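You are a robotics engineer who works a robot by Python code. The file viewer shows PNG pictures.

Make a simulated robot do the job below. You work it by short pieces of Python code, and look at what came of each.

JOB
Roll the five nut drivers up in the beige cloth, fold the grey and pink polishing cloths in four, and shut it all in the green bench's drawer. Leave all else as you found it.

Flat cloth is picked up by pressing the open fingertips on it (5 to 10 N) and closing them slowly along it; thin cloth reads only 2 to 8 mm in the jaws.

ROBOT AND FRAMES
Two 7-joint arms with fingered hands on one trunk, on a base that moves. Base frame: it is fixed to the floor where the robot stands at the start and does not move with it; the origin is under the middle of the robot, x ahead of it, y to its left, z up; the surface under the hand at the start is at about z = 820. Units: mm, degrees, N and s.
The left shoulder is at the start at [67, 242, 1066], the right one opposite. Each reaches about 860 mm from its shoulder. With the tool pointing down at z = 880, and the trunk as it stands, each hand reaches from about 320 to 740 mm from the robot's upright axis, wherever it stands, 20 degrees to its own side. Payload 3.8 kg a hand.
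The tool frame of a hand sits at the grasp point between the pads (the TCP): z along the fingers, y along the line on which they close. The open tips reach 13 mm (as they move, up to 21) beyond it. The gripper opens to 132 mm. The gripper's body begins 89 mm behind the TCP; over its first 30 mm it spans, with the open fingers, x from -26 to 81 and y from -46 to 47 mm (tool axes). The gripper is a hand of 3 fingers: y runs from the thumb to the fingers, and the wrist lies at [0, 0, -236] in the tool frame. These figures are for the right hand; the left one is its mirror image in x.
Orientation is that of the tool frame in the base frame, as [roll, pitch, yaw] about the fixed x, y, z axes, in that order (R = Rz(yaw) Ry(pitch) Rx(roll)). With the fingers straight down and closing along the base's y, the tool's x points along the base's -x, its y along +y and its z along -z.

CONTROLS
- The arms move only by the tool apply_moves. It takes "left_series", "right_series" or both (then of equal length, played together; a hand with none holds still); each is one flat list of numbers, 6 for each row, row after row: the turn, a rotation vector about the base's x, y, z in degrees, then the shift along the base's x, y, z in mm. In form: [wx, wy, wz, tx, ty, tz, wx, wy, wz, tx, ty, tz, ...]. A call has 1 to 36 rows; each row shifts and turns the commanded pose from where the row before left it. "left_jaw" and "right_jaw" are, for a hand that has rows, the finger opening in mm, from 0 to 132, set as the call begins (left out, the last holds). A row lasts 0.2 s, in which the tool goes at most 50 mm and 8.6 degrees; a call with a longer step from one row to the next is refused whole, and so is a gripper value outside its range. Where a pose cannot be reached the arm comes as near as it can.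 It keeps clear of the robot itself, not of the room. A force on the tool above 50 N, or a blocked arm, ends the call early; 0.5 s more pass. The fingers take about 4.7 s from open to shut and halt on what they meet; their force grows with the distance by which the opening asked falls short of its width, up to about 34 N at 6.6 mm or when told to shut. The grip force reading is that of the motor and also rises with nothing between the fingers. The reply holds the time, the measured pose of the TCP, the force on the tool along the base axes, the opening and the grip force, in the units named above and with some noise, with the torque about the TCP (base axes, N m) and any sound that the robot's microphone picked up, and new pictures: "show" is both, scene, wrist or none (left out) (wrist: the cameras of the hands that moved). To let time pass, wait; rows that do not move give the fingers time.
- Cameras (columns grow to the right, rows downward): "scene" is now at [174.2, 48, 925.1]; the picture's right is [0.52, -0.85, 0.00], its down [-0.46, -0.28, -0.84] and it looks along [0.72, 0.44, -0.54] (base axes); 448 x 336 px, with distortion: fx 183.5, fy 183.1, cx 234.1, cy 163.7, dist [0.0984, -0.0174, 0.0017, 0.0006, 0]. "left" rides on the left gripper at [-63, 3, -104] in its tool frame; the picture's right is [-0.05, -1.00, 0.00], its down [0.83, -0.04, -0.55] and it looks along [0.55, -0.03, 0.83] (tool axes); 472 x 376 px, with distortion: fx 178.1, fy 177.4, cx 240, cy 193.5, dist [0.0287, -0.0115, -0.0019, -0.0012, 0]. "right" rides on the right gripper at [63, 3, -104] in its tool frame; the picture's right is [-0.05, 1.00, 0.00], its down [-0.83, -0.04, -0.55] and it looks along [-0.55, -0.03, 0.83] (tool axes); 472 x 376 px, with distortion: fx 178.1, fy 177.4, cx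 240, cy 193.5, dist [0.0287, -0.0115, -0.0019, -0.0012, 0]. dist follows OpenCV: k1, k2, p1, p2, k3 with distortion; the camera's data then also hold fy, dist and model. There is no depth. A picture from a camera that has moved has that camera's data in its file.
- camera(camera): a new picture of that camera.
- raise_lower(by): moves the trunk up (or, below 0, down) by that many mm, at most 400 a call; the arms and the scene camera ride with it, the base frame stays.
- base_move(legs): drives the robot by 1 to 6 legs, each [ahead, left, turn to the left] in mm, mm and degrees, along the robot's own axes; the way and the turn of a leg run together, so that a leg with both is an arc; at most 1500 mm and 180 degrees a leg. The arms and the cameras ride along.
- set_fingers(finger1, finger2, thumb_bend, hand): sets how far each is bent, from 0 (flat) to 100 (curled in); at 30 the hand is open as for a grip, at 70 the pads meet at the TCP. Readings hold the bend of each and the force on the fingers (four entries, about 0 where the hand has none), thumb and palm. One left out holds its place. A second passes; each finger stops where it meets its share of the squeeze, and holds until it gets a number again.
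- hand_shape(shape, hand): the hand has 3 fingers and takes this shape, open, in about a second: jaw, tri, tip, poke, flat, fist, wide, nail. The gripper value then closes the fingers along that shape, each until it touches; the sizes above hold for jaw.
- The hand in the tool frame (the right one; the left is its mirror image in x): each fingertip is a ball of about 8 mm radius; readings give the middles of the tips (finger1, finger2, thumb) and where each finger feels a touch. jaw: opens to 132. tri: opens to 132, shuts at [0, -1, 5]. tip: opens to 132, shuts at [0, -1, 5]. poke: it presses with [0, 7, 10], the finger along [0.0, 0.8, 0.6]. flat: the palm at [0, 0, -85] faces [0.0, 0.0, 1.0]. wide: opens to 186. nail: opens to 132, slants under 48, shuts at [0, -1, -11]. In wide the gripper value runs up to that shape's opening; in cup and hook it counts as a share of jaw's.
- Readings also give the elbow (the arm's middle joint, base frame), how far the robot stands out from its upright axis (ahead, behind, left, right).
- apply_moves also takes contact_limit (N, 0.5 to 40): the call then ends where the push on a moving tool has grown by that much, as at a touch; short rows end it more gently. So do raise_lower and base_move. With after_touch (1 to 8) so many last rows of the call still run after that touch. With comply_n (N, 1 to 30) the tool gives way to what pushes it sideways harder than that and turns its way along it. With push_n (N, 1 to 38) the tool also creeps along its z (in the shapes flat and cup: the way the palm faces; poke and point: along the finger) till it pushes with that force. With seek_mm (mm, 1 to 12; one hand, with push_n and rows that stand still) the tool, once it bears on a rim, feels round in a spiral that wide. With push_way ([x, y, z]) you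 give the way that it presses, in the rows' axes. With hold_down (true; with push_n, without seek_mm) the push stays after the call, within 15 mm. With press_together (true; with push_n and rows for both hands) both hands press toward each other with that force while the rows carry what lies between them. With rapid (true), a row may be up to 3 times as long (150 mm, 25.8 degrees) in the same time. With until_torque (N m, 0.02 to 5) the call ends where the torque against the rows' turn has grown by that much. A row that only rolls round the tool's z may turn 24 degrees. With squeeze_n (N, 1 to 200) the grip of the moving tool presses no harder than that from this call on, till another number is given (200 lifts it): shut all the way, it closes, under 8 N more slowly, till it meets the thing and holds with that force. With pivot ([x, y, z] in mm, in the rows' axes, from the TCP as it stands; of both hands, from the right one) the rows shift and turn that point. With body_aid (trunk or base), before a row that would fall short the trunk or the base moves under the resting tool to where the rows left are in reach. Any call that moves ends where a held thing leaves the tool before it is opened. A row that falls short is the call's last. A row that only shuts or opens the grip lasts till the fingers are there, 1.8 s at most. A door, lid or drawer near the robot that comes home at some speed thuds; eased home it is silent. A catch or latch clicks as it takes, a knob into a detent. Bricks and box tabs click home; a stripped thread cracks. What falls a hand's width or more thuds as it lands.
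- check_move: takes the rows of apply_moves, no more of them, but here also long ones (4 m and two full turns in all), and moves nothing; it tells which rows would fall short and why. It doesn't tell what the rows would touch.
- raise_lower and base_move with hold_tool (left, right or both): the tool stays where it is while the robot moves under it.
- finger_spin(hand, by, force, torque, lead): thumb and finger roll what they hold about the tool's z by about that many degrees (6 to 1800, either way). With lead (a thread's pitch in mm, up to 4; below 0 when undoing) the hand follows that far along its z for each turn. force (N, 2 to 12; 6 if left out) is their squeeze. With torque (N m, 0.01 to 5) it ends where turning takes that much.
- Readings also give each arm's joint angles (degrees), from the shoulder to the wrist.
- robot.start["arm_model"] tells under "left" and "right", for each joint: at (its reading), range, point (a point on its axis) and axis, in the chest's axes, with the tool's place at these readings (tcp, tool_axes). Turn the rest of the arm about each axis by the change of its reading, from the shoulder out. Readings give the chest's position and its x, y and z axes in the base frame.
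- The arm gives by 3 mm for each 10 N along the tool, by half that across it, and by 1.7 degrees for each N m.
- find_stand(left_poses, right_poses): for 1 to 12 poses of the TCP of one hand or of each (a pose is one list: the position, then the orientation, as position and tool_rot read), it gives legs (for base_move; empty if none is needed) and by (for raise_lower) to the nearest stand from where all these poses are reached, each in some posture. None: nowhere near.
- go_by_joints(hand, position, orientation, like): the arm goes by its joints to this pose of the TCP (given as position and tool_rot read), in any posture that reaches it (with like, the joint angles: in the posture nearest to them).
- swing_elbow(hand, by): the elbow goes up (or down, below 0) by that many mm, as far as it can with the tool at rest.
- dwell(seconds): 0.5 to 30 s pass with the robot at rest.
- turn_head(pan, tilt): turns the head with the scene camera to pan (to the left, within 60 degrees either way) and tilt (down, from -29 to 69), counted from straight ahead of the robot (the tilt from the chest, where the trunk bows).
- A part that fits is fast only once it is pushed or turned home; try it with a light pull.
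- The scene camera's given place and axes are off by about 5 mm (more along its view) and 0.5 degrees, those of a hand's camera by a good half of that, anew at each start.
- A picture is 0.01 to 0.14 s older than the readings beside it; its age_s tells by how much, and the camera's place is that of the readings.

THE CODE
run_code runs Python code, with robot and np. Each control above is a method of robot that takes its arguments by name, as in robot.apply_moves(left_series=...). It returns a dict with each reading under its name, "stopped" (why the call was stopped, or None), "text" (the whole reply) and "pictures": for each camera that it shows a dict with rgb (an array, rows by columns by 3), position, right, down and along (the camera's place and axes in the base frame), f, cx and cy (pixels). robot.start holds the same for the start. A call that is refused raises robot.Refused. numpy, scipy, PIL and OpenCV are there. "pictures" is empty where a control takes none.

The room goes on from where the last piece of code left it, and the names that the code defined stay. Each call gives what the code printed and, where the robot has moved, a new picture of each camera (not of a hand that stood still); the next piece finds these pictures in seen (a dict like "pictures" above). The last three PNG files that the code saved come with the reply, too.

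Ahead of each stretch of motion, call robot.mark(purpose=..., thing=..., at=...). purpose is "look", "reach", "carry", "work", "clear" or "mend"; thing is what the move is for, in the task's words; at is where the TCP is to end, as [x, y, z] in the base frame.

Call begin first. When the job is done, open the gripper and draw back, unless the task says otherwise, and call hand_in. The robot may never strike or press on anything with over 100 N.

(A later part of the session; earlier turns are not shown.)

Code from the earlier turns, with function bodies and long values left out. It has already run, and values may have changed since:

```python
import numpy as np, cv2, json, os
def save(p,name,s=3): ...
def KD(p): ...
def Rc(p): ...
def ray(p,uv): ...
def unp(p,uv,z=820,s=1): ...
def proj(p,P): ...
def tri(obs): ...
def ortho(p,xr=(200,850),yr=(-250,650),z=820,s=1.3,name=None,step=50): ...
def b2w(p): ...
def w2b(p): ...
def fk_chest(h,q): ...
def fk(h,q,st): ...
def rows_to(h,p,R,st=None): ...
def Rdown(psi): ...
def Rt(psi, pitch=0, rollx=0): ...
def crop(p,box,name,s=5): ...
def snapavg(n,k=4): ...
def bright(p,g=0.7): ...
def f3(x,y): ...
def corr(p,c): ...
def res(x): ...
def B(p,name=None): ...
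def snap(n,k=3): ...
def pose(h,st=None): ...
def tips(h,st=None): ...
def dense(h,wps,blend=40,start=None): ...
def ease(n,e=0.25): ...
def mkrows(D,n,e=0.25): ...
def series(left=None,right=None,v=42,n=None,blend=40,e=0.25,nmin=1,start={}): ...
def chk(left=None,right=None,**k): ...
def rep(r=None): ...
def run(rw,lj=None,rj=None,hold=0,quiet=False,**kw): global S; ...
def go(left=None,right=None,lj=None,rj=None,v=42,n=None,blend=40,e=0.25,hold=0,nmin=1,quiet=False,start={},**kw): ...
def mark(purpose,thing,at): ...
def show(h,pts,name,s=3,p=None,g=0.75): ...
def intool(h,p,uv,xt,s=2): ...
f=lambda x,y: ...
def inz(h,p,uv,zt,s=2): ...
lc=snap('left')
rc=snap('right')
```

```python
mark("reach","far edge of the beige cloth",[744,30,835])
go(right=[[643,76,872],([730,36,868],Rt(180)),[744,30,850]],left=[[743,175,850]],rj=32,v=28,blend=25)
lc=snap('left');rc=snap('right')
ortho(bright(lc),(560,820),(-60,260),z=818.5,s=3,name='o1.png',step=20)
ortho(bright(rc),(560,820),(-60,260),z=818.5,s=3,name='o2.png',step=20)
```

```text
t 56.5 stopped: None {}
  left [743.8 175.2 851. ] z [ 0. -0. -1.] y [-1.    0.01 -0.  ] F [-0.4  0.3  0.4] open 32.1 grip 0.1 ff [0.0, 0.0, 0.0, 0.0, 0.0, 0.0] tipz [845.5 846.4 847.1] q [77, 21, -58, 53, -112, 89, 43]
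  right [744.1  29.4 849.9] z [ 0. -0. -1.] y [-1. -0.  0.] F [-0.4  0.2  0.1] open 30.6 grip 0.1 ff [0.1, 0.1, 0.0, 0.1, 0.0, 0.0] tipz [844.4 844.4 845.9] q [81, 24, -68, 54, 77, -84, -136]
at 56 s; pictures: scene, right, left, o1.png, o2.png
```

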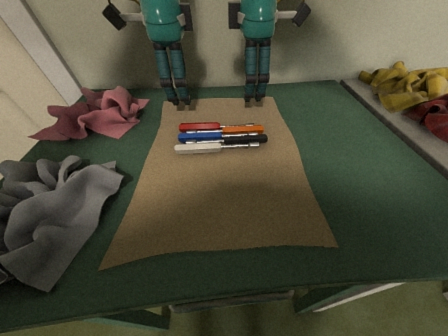

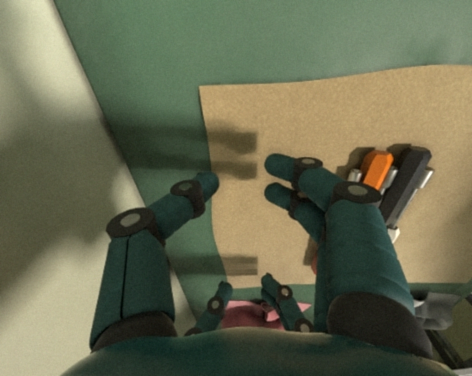

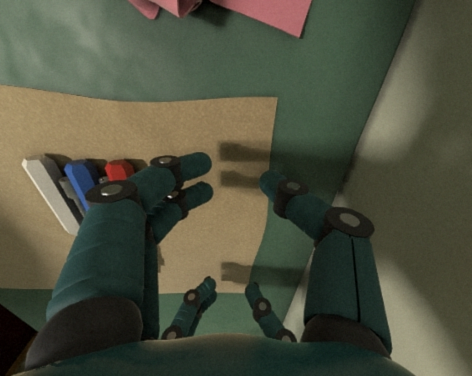

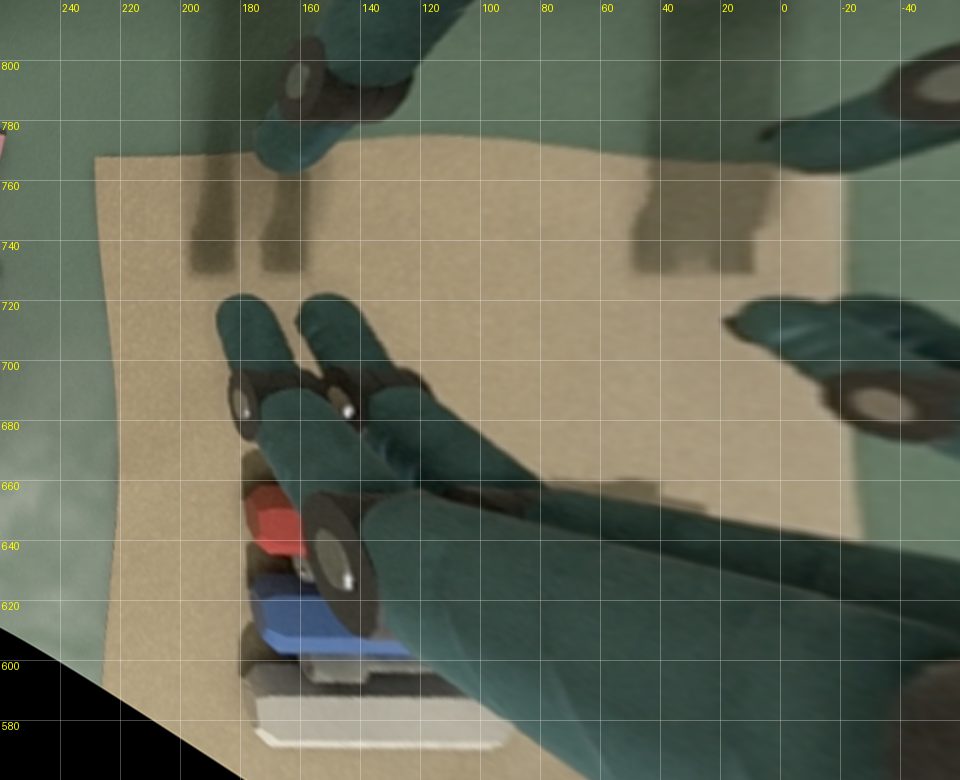

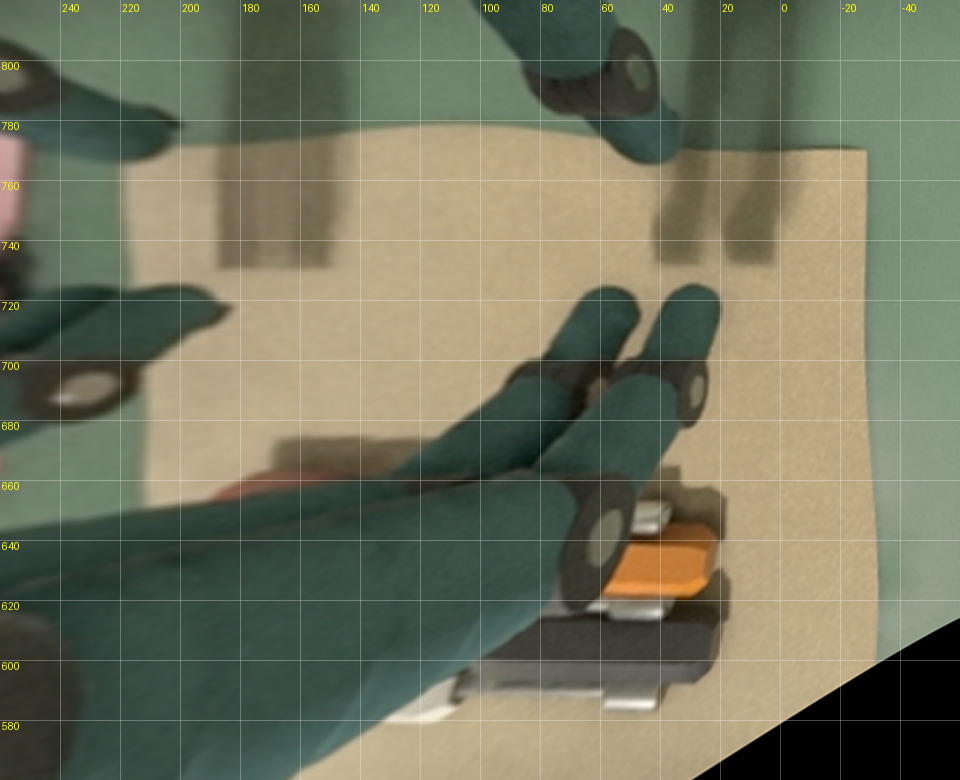

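```python
mark("reach","far edge of the beige cloth",[737,30,831])
Rp=Rt(180,-1.5)
go(left=[([737,175,834.5],Rp)],right=[([739,30,833],Rp)],v=8,quiet=True)
z=np.zeros((4,6))
run({'left':z,'right':z},push_n=6)
d=np.tile(np.r_[0,0,0,b2w([-2.5,0,0])],(6,1))
run({'left':d,'right':d},lj=0,rj=0,push_n=6,squeeze_n=20,hold=2)
show('left',[],'l.png',2);show('right',[],'r.png',2)
```

```text
t 58.8 stopped: None {}
  left [736.6 175.  832. ] z [-0.02 -0.   -1.  ] y [-1.   -0.    0.02] F [-0.2  1.1  9.1] open 32.5 grip 0.0 ff [0.1, 0.1, 0.1, 0.1, 0.0, 0.1] tipz [827.1 827.9 827.6] q [76, 20, -58, 51, -112, 88, 42]
  right [738.9  30.4 830.1] z [-0.02 -0.   -1.  ] y [-1.   -0.    0.02] F [-0.   0.6  8.7] open 32.6 grip 0.0 ff [0.0, 0.0, 0.1, 0.0, 4.4, 0.0] tipz [825.4 825.  825.7] q [79, 23, -68, 52, 77, -83, -137]
t 60.9 stopped: None {}
  left [721.6 173.6 832.7] z [-0.02 -0.   -1.  ] y [-1.   -0.    0.02] F [ 0.2 -3.1  6.3] open 0.0 grip 20.2 ff [0.1, 0.0, 0.0, 0.0, 0.0, 0.0] tipz [826.6 827.6 828.2] q [74, 22, -59, 58, -112, 89, 46]
  right [724.2  31.5 831.4] z [-0.01  0.   -1.  ] y [-1.   -0.    0.01] F [1.3 2.2 8.1] open 0.0 grip 19.9 ff [0.0, 0.0, 0.1, 0.0, 5.8, 0.1] tipz [826.7 826.  826.1] q [78, 26, -68, 59, 76, -84, -133]
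at 61 s; pictures: scene, right, left, l.png, r.png
```

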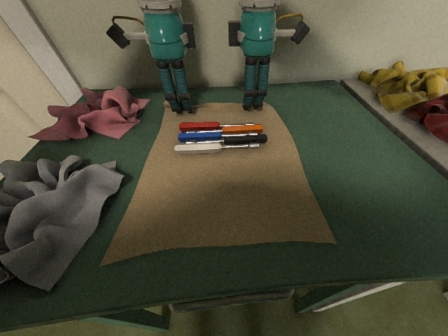

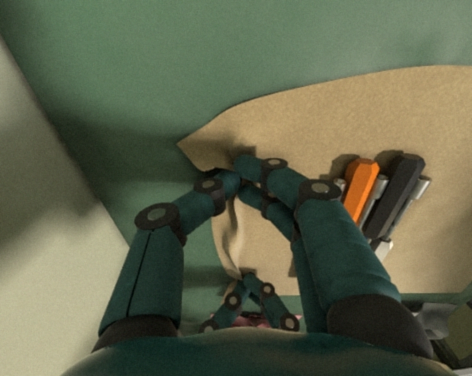

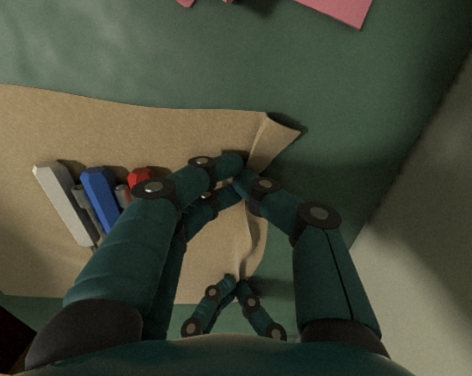

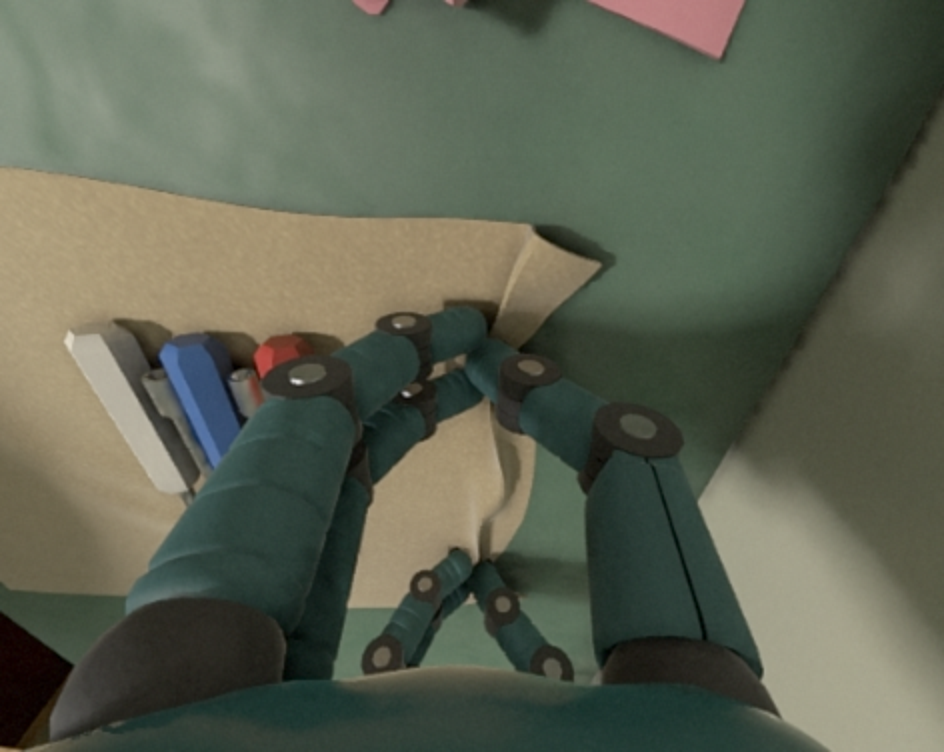

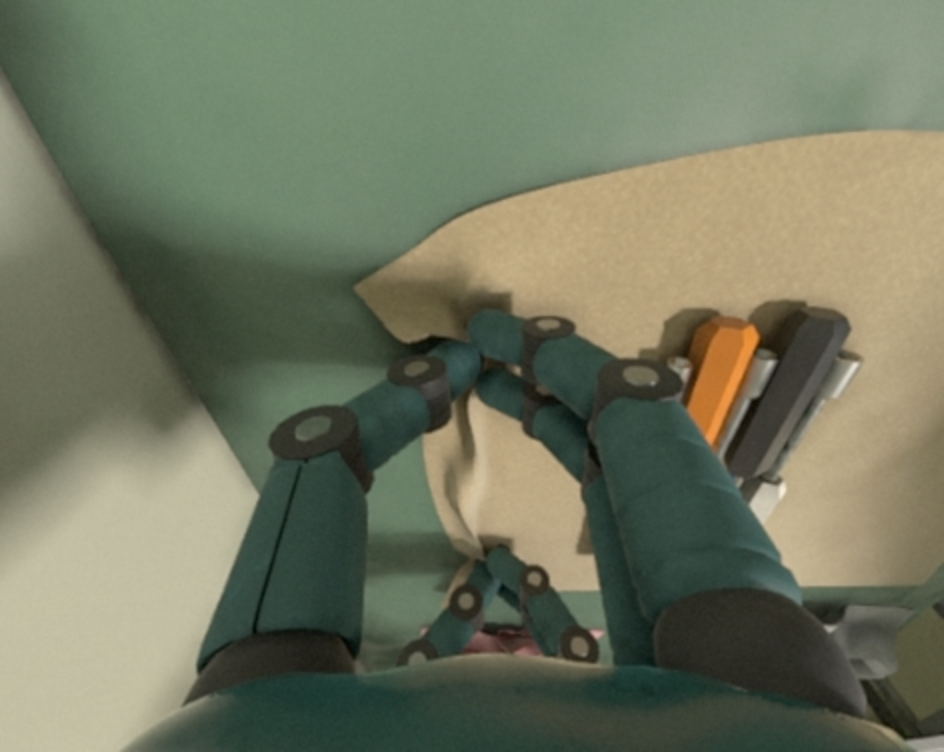

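```python
mark("work","beige cloth, fold its edge over the nut drivers",[690,30,875])
Rq=Rt(180,10)
go(left=[[719,173.6,846],([692,173.6,876],Rq)],right=[[721,31.5,845],([694,31.5,875],Rq)],v=12,blend=15)
show('left',[],'l.png',2);show('right',[],'r.png',2);save(bright(snap('scene')),'s.png',3)
```

```text
t 62.9 stopped: None {}
  left [691.7 175.5 873.9] z [ 0.17 -0.   -0.99] y [-0.99 -0.   -0.17] F [-0.  -1.1 -0.2] open 0.0 grip 20.2 ff [0.0, 0.1, 0.1, 0.1, 0.1, 0.1] tipz [870.5 871.7 871.3] q [71, 32, -59, 86, -118, 91, 63]
  right [693.3  30.3 871.9] z [ 0.16 -0.   -0.99] y [-0.99  0.   -0.16] F [-0.2  1.6 -0.1] open 0.0 grip 19.5 ff [0.0, 0.0, 0.0, 0.1, 0.1, 0.0] tipz [866.7 866.3 869.1] q [77, 36, -68, 86, 69, -84, -115]
at 63 s; pictures: scene, right, left, l.png, r.png, s.png
```

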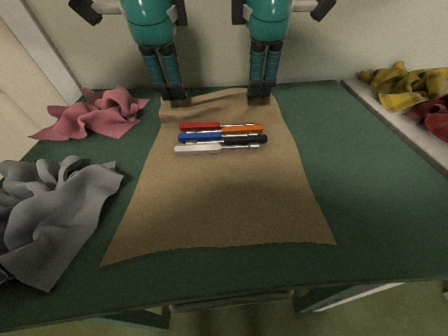

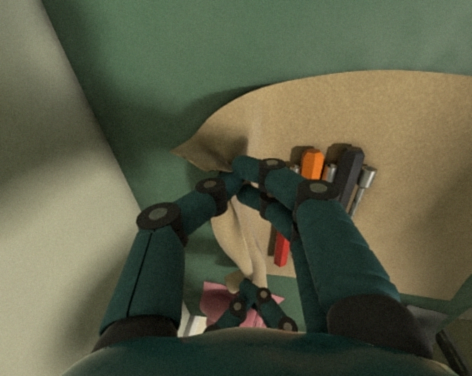

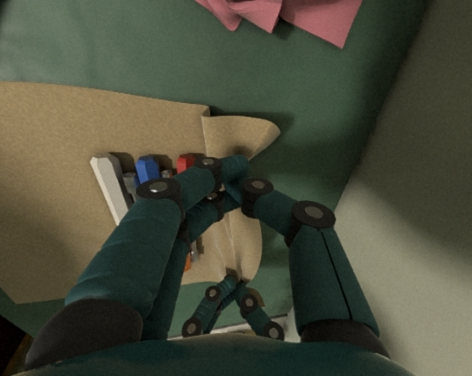

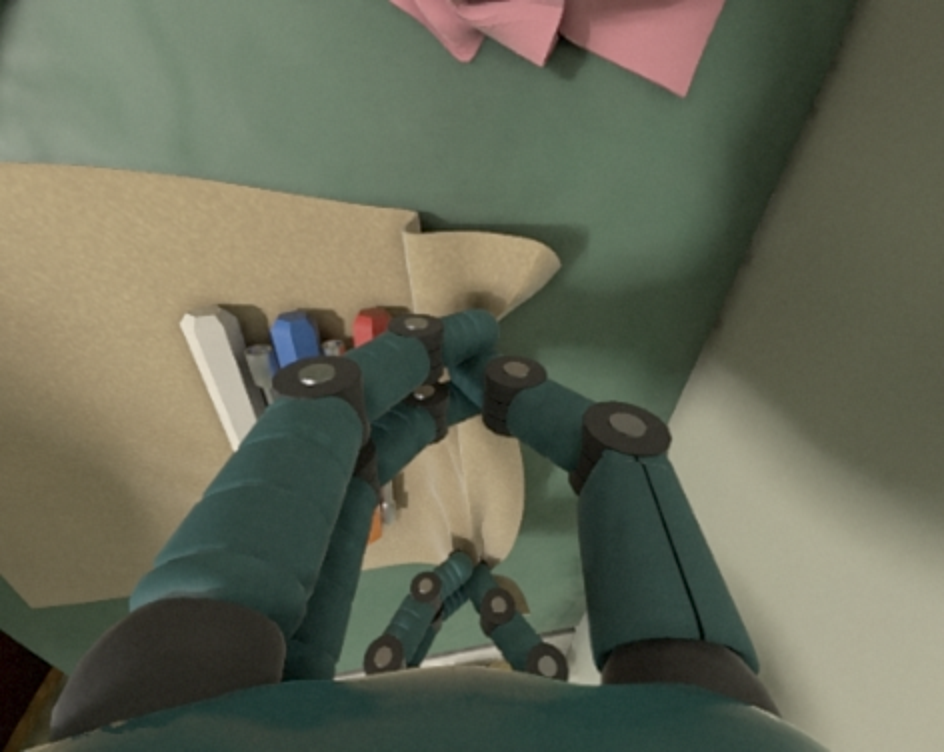

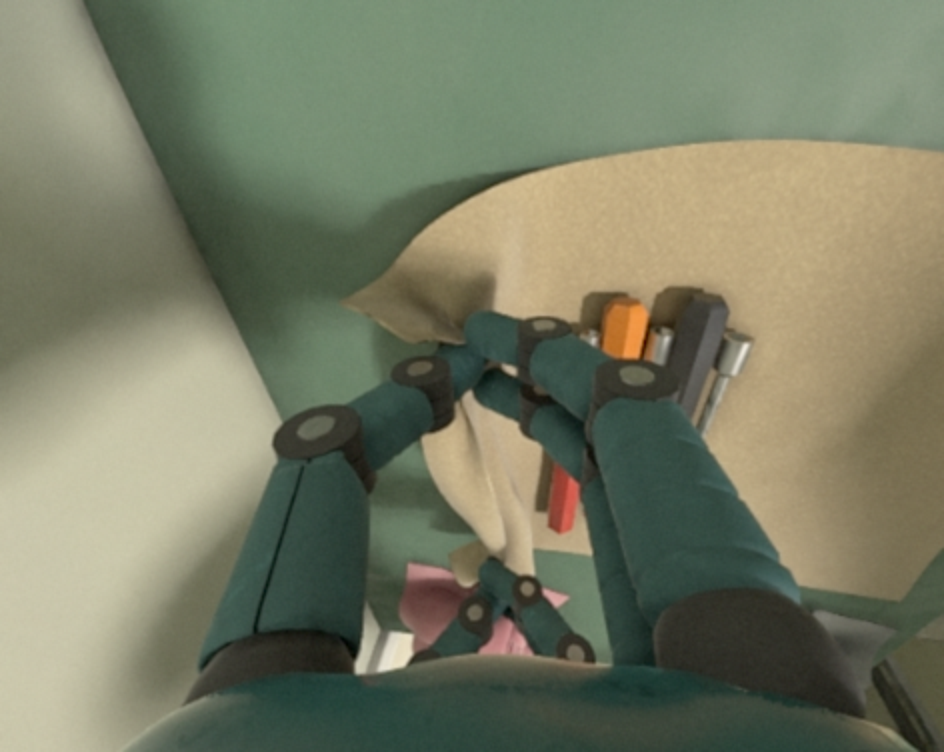

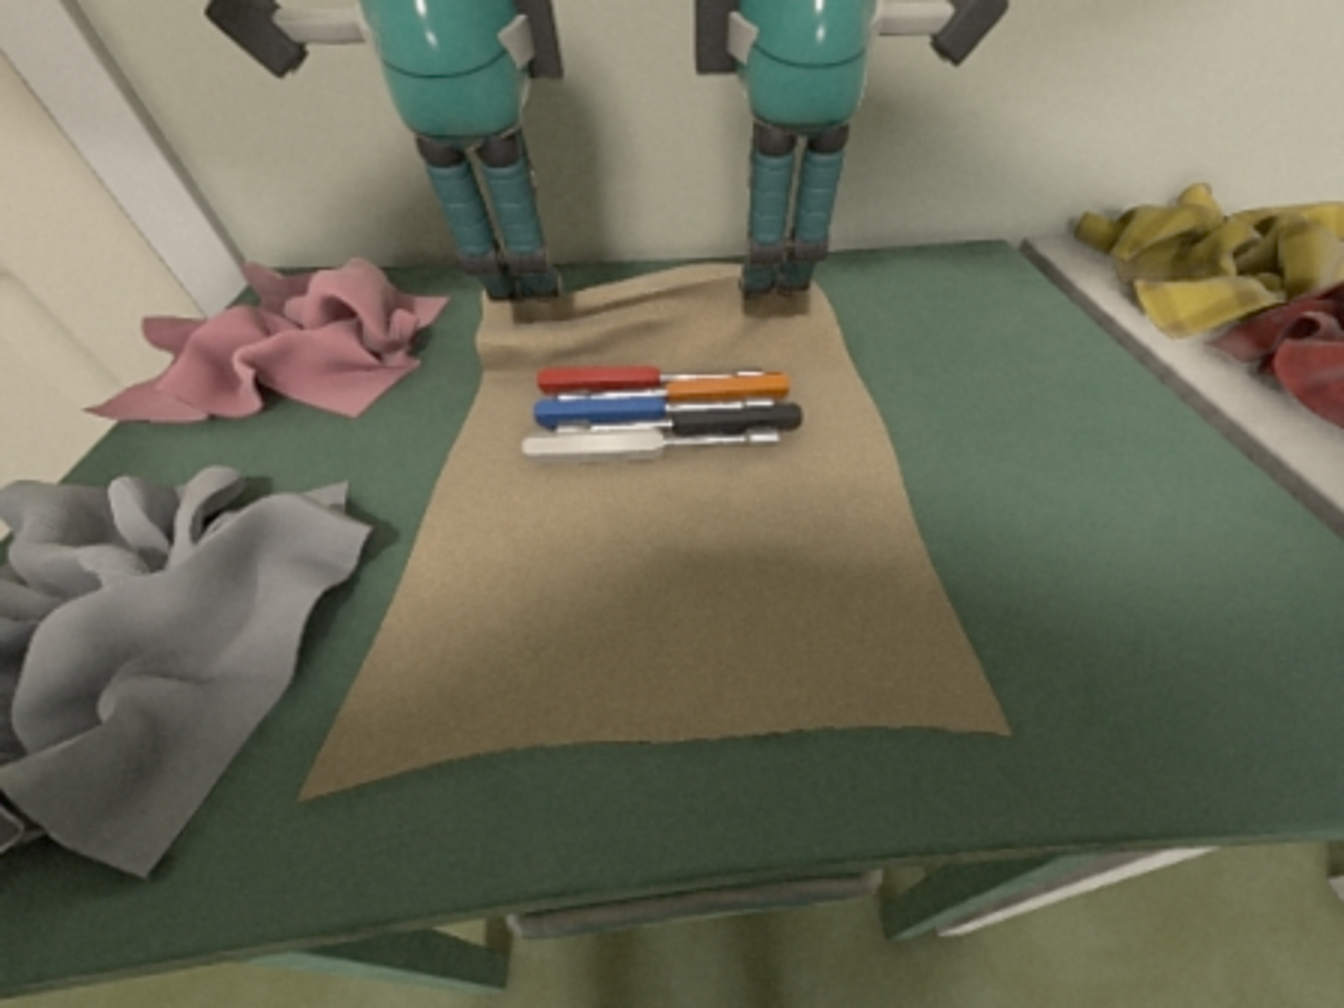

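```python
mark("work","beige cloth, fold its edge over the nut drivers",[600,30,858])
go(left=[([650,175,874],Rt(180,22)),([605,175,860],Rt(180,32))],right=[([652,30.5,872],Rt(180,22)),([607,30.5,858],Rt(180,32))],v=13,blend=25)
def views3(s=2):
    show('left',[],'l.png',s);show('right',[],'r.png',s);save(bright(snap('scene')),'s.png',3)
views3()
```

```text
t 65.8 stopped: None {}
  left [605.2 174.6 859.9] z [ 0.53  0.   -0.85] y [-0.85 -0.   -0.53] F [ 0.2 -1.5  0.4] open 0.0 grip 19.9 ff [0.0, 0.1, 0.1, 0.0, 0.0, 0.1] tipz [857.4 858.9 858.1] q [61, 38, -69, 121, -148, 95, 88]
  right [607.8  30.9 857.5] z [ 0.53 -0.   -0.85] y [-0.85  0.   -0.53] F [0.1 1.6 0. ] open 0.0 grip 20.0 ff [0.0, 0.0, 0.0, 0.0, 0.0, 0.1] tipz [852.5 851.4 857.3] q [69, 42, -77, 122, 35, -89, -85]
at 66 s; pictures: scene, right, left, l.png, r.png, s.png
```

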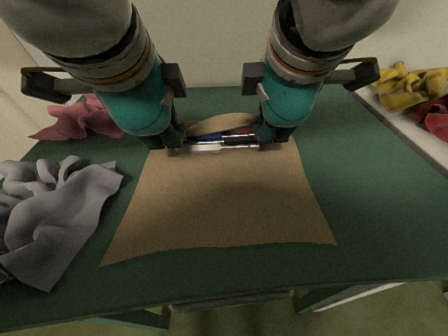

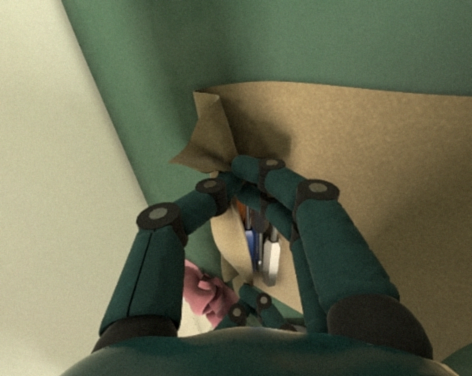

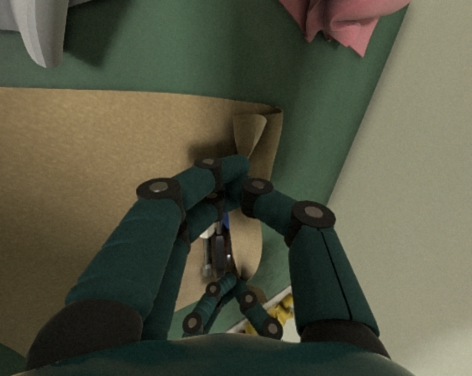

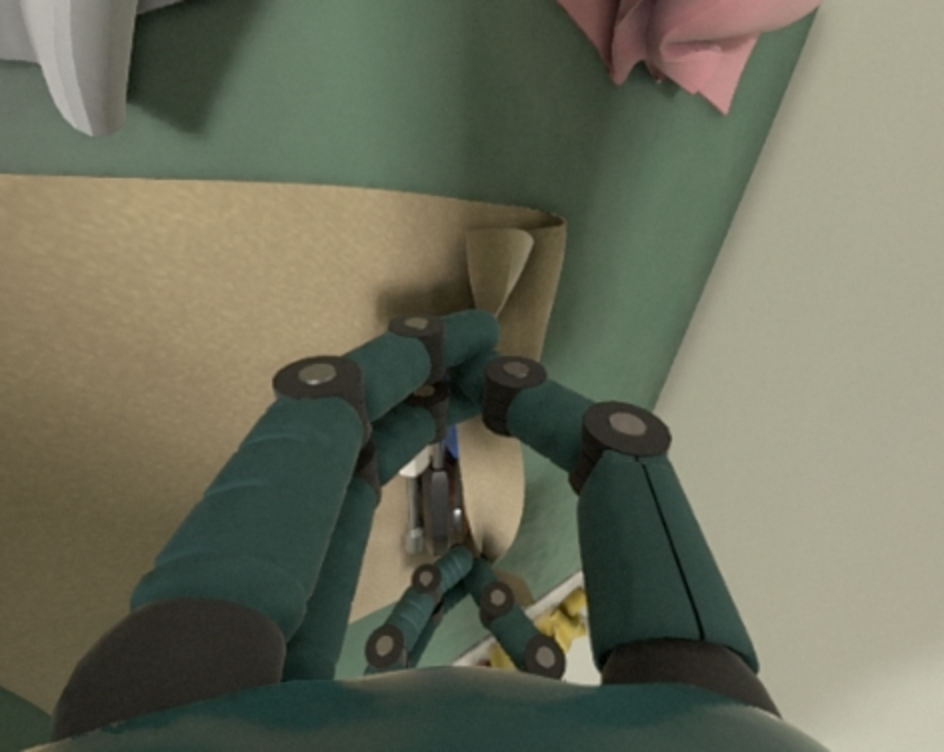

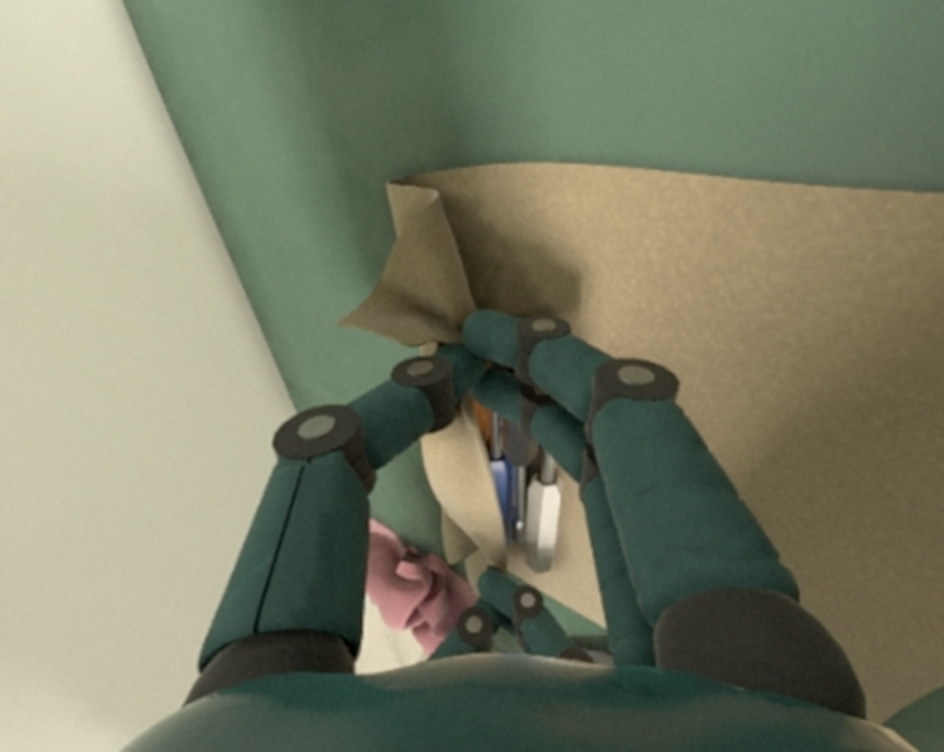

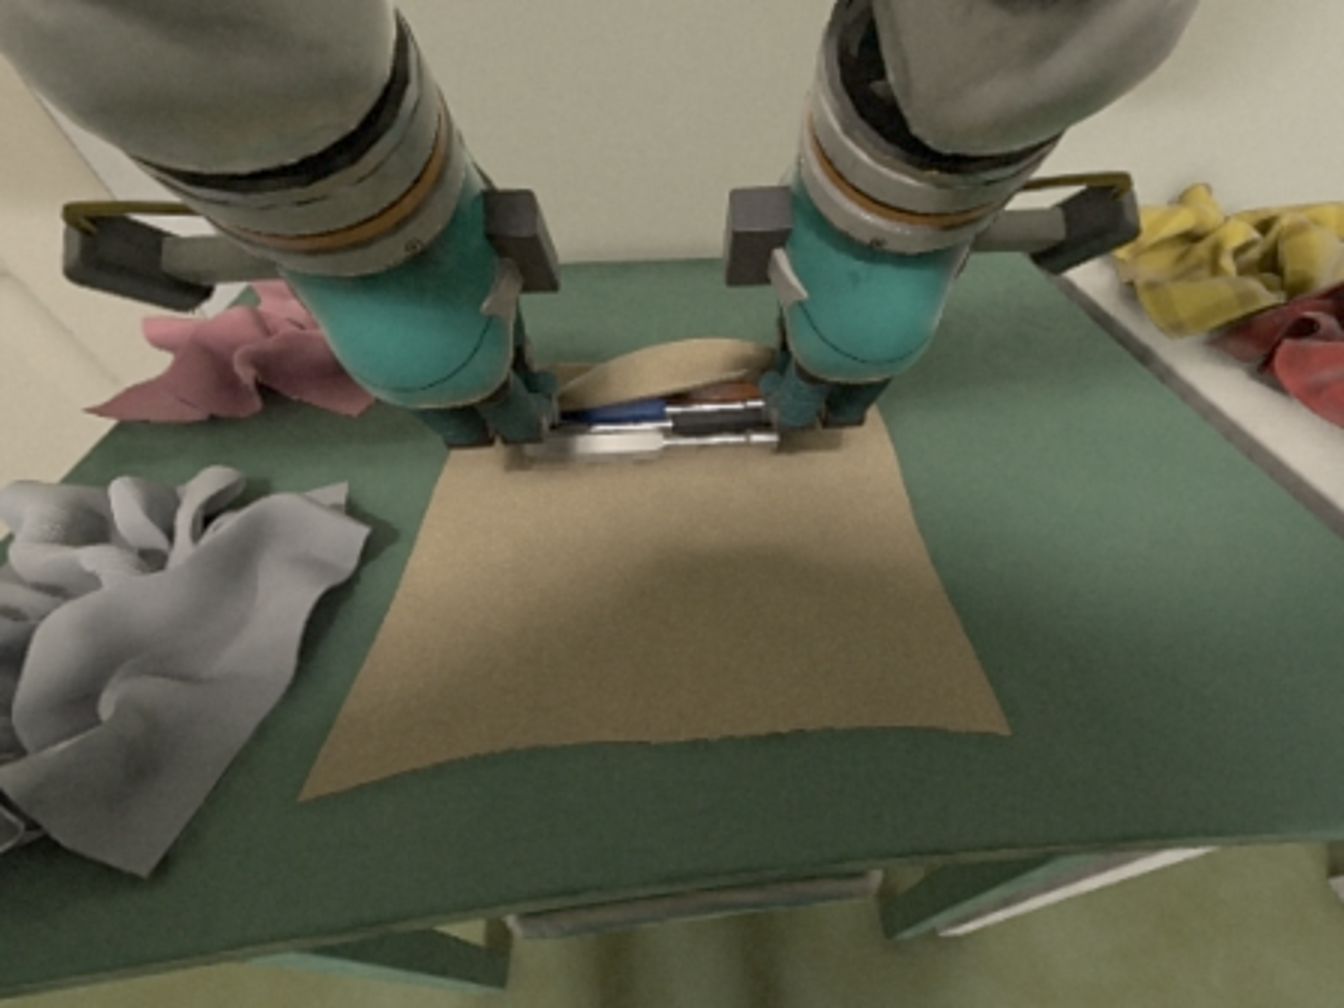

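```python
lc=snap('left',6);rc=snap('right',6);sc=snap('scene',6)
crop(bright(lc,.6),(160,80,320,330),'l.png',5);crop(bright(rc,.6),(150,70,310,320),'r.png',5);crop(bright(sc,.6),(140,95,310,175),'s.png',8)
```

```text
at 66 s; pictures: l.png, r.png, s.png
```

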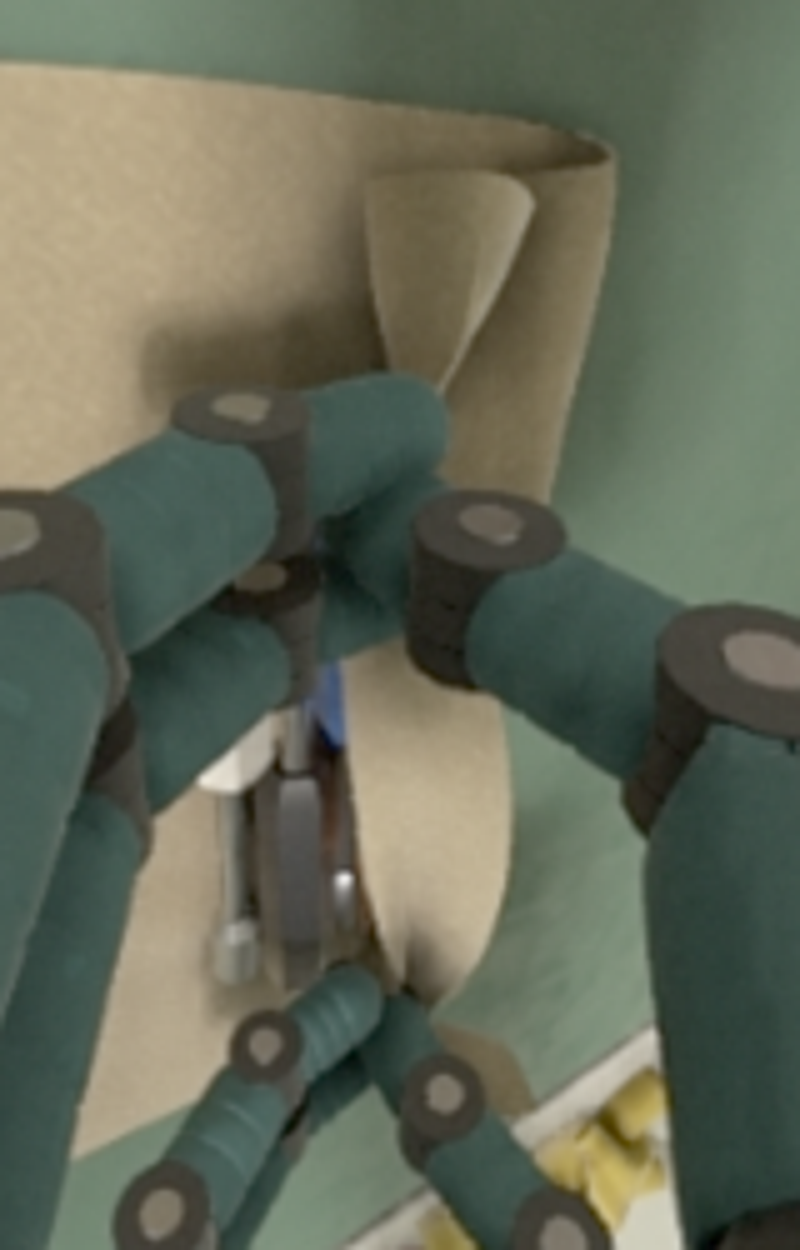

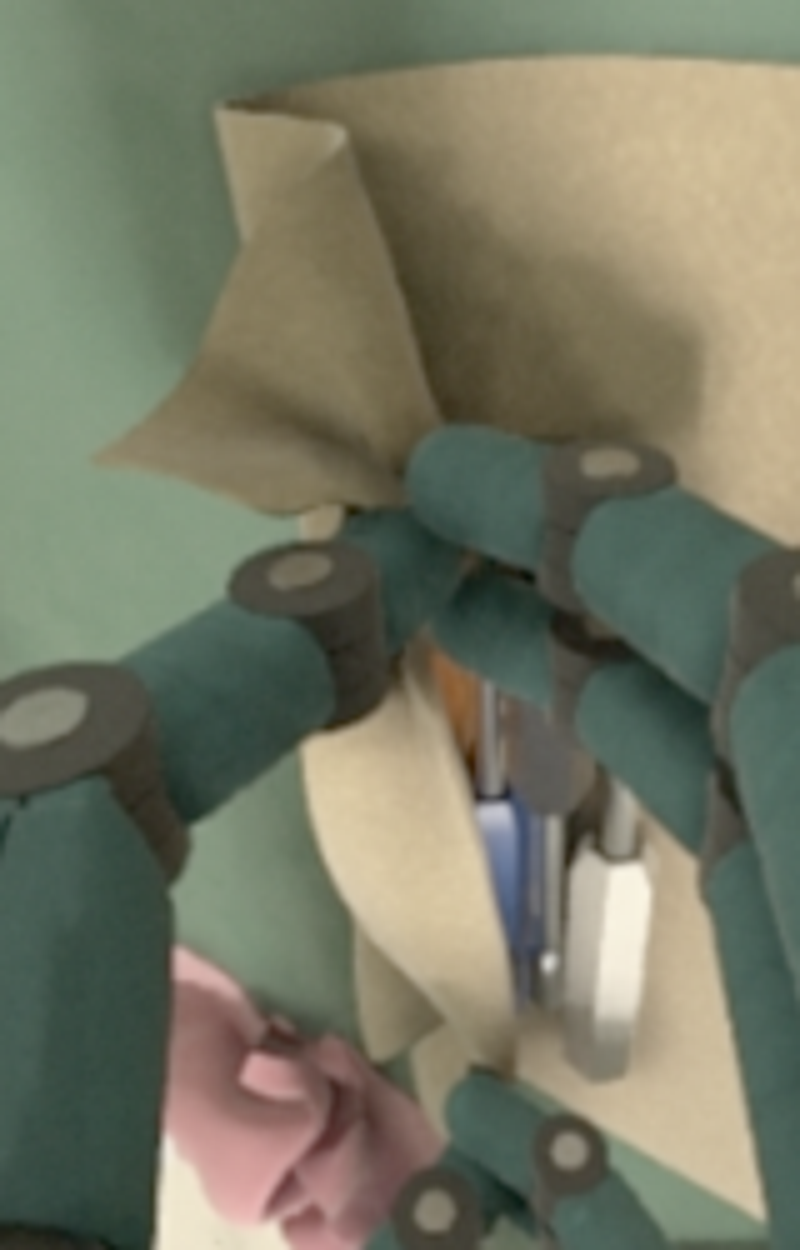

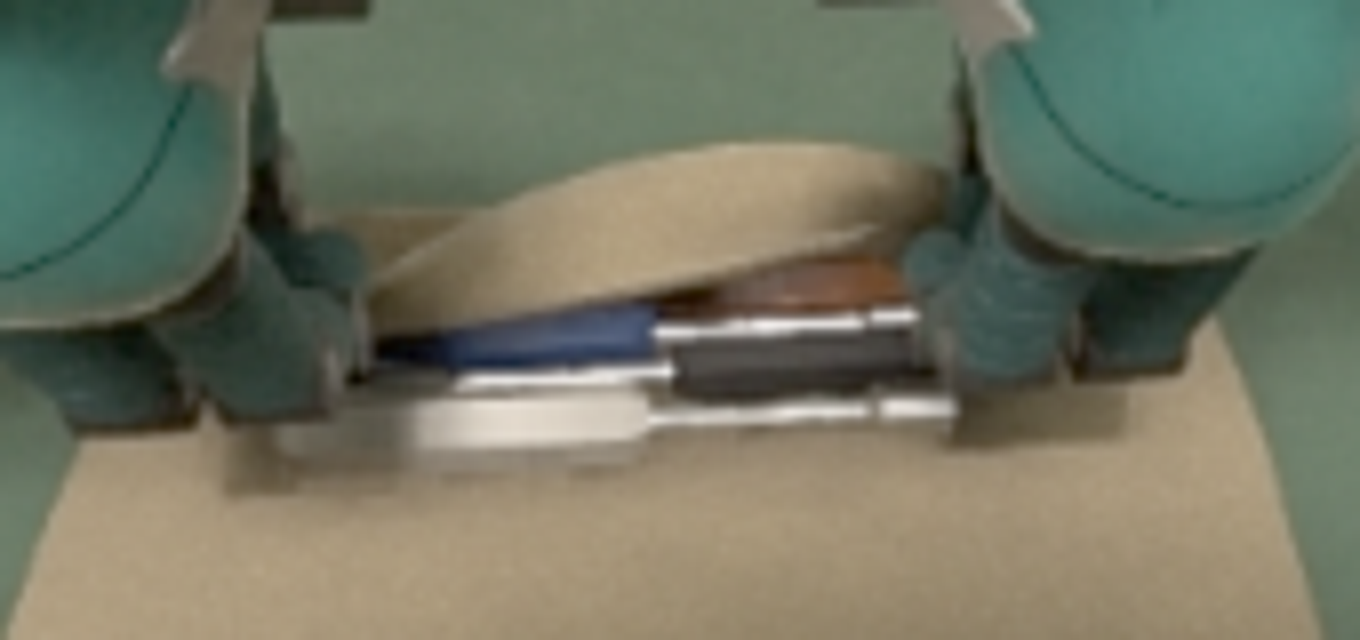

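```python
mark("work","beige cloth, fold its edge over the nut drivers",[588,32,843])
go(left=[[585,174,853],[572,173,839]],right=[[597,32,852],[588,33,843]],v=8,blend=15)
lc=snap('left',6);rc=snap('right',6);sc=snap('scene',6)
crop(bright(lc,.6),(130,70,350,320),'l.png',4);crop(bright(rc,.6),(130,70,350,320),'r.png',4);crop(bright(sc,.6),(130,105,310,190),'s.png',7)
```

```text
t 68.2 stopped: None {}
  left [572.5 172.8 838.5] z [ 0.53  0.   -0.85] y [-0.85 -0.   -0.53] F [-0.8  0.   0.7] open 0.0 grip 20.0 ff [0.1, 0.0, 0.1, 0.0, 0.1, 0.0] tipz [836.8 837.5 837.1] q [58, 37, -72, 124, -153, 97, 92]
  right [586.3  32.2 846.4] z [ 0.54 -0.   -0.84] y [-0.84  0.01 -0.54] F [-1.5 -1.5 10.3] open 0.0 grip 20.0 ff [0.0, 0.2, 0.1, 0.0, 0.0, 0.1] tipz [843.2 840.3 846.2] q [67, 41, -79, 124, 32, -91, -82]
at 73 s; pictures: scene, right, left, l.png, r.png, s.png
```

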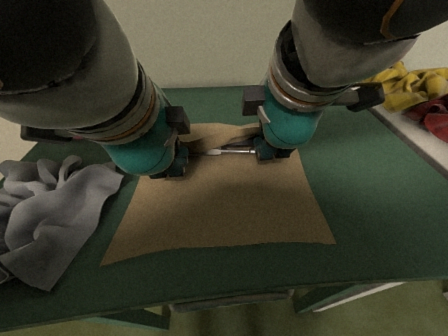

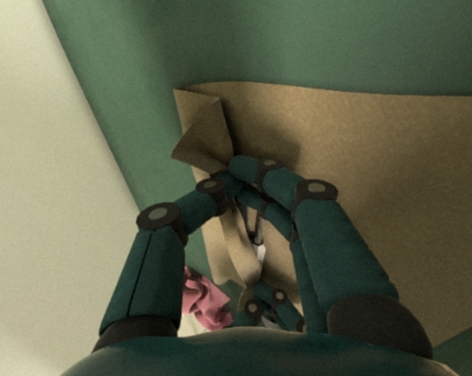

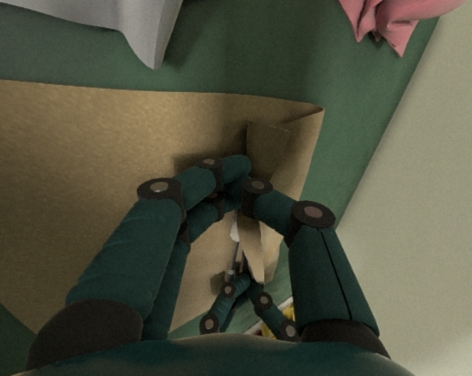

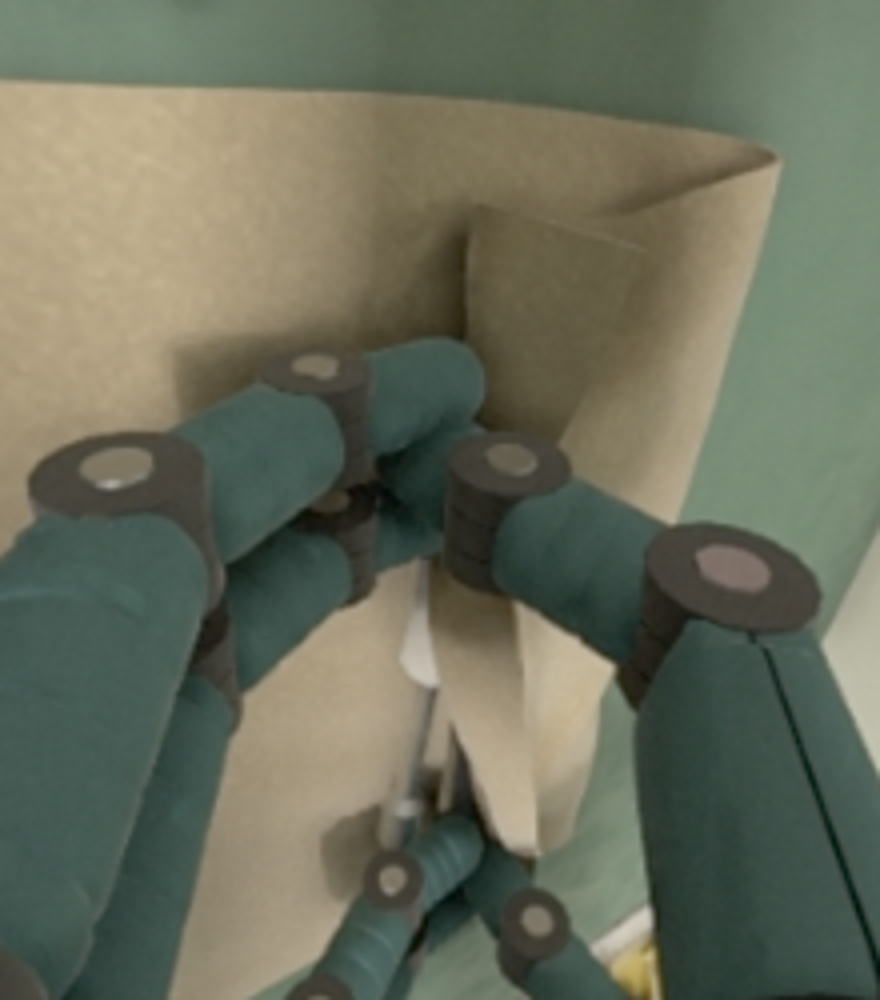

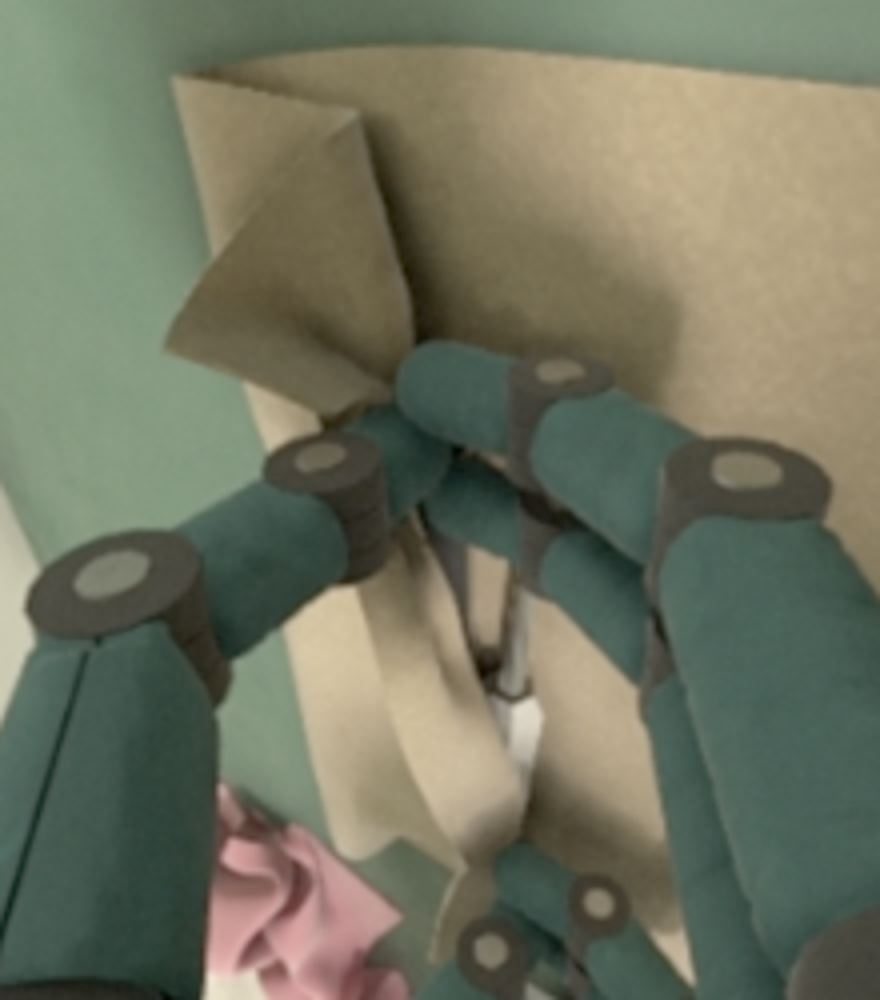

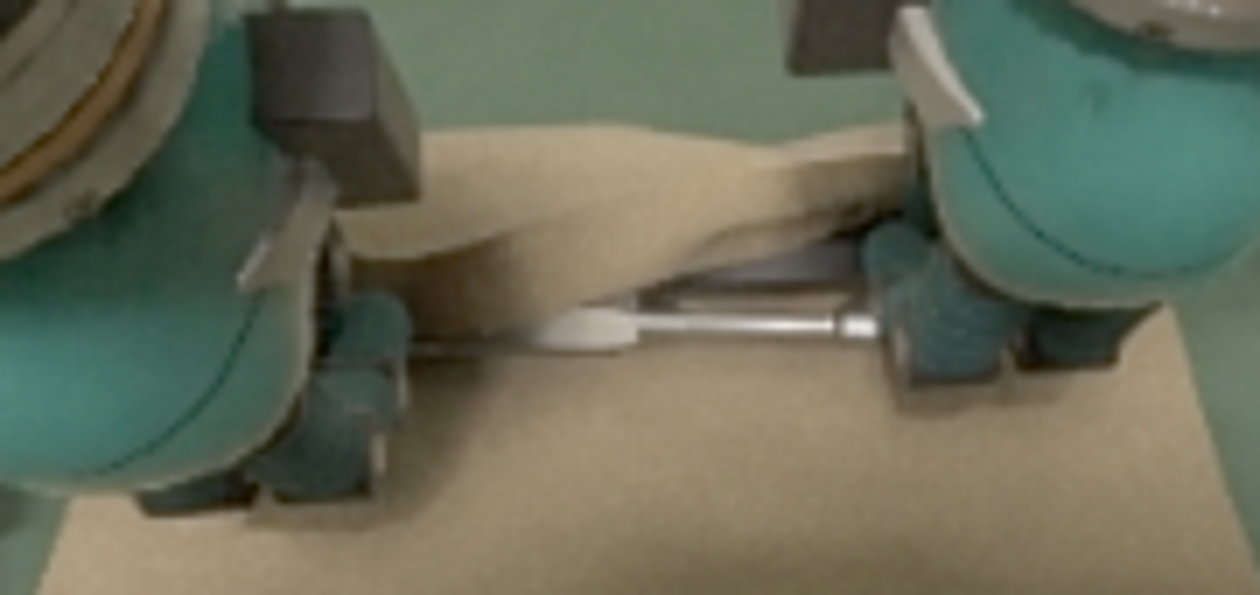

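```python
mark("work","beige cloth, fold its edge over the nut drivers",[564,33,840])
p,R=pose('right')
go(left=[[566,173,841],[560,173,838]],right=[[584,33,851],[572,33,849],[564,33,840]],v=7,blend=10,start={'right':(np.array([588,33,843.]),R)})
def zoom3():
    global lc,rc,sc
    lc=snap('left',4);rc=snap('right',4);sc=snap('scene',4)
    crop(bright(lc,.6),(110,60,370,330),'l.png',3);crop(bright(rc,.6),(110,60,370,330),'r.png',3);crop(bright(sc,.6),(110,100,330,230),'s.png',6)
zoom3()
```

```text
t 74.5 stopped: None {}
  left [560.3 173.3 838.3] z [ 0.53  0.   -0.85] y [-0.85 -0.   -0.53] F [0.3 0.2 0.7] open 0.0 grip 20.2 ff [0.0, 0.0, 0.0, 0.0, 0.0, 0.0] tipz [836.6 837.3 836.9] q [61, 38, -76, 127, -152, 97, 96]
  right [563.2  33.  842.5] z [ 0.53 -0.   -0.85] y [-0.85  0.   -0.53] F [-0.2 -0.7  6.9] open 0.0 grip 20.1 ff [0.0, 6.7, 0.0, 0.0, 0.2, 0.0] tipz [842.1 837.5 842.9] q [66, 40, -80, 127, 30, -94, -79]
at 77 s; pictures: scene, right, left, l.png, r.png, s.png
```

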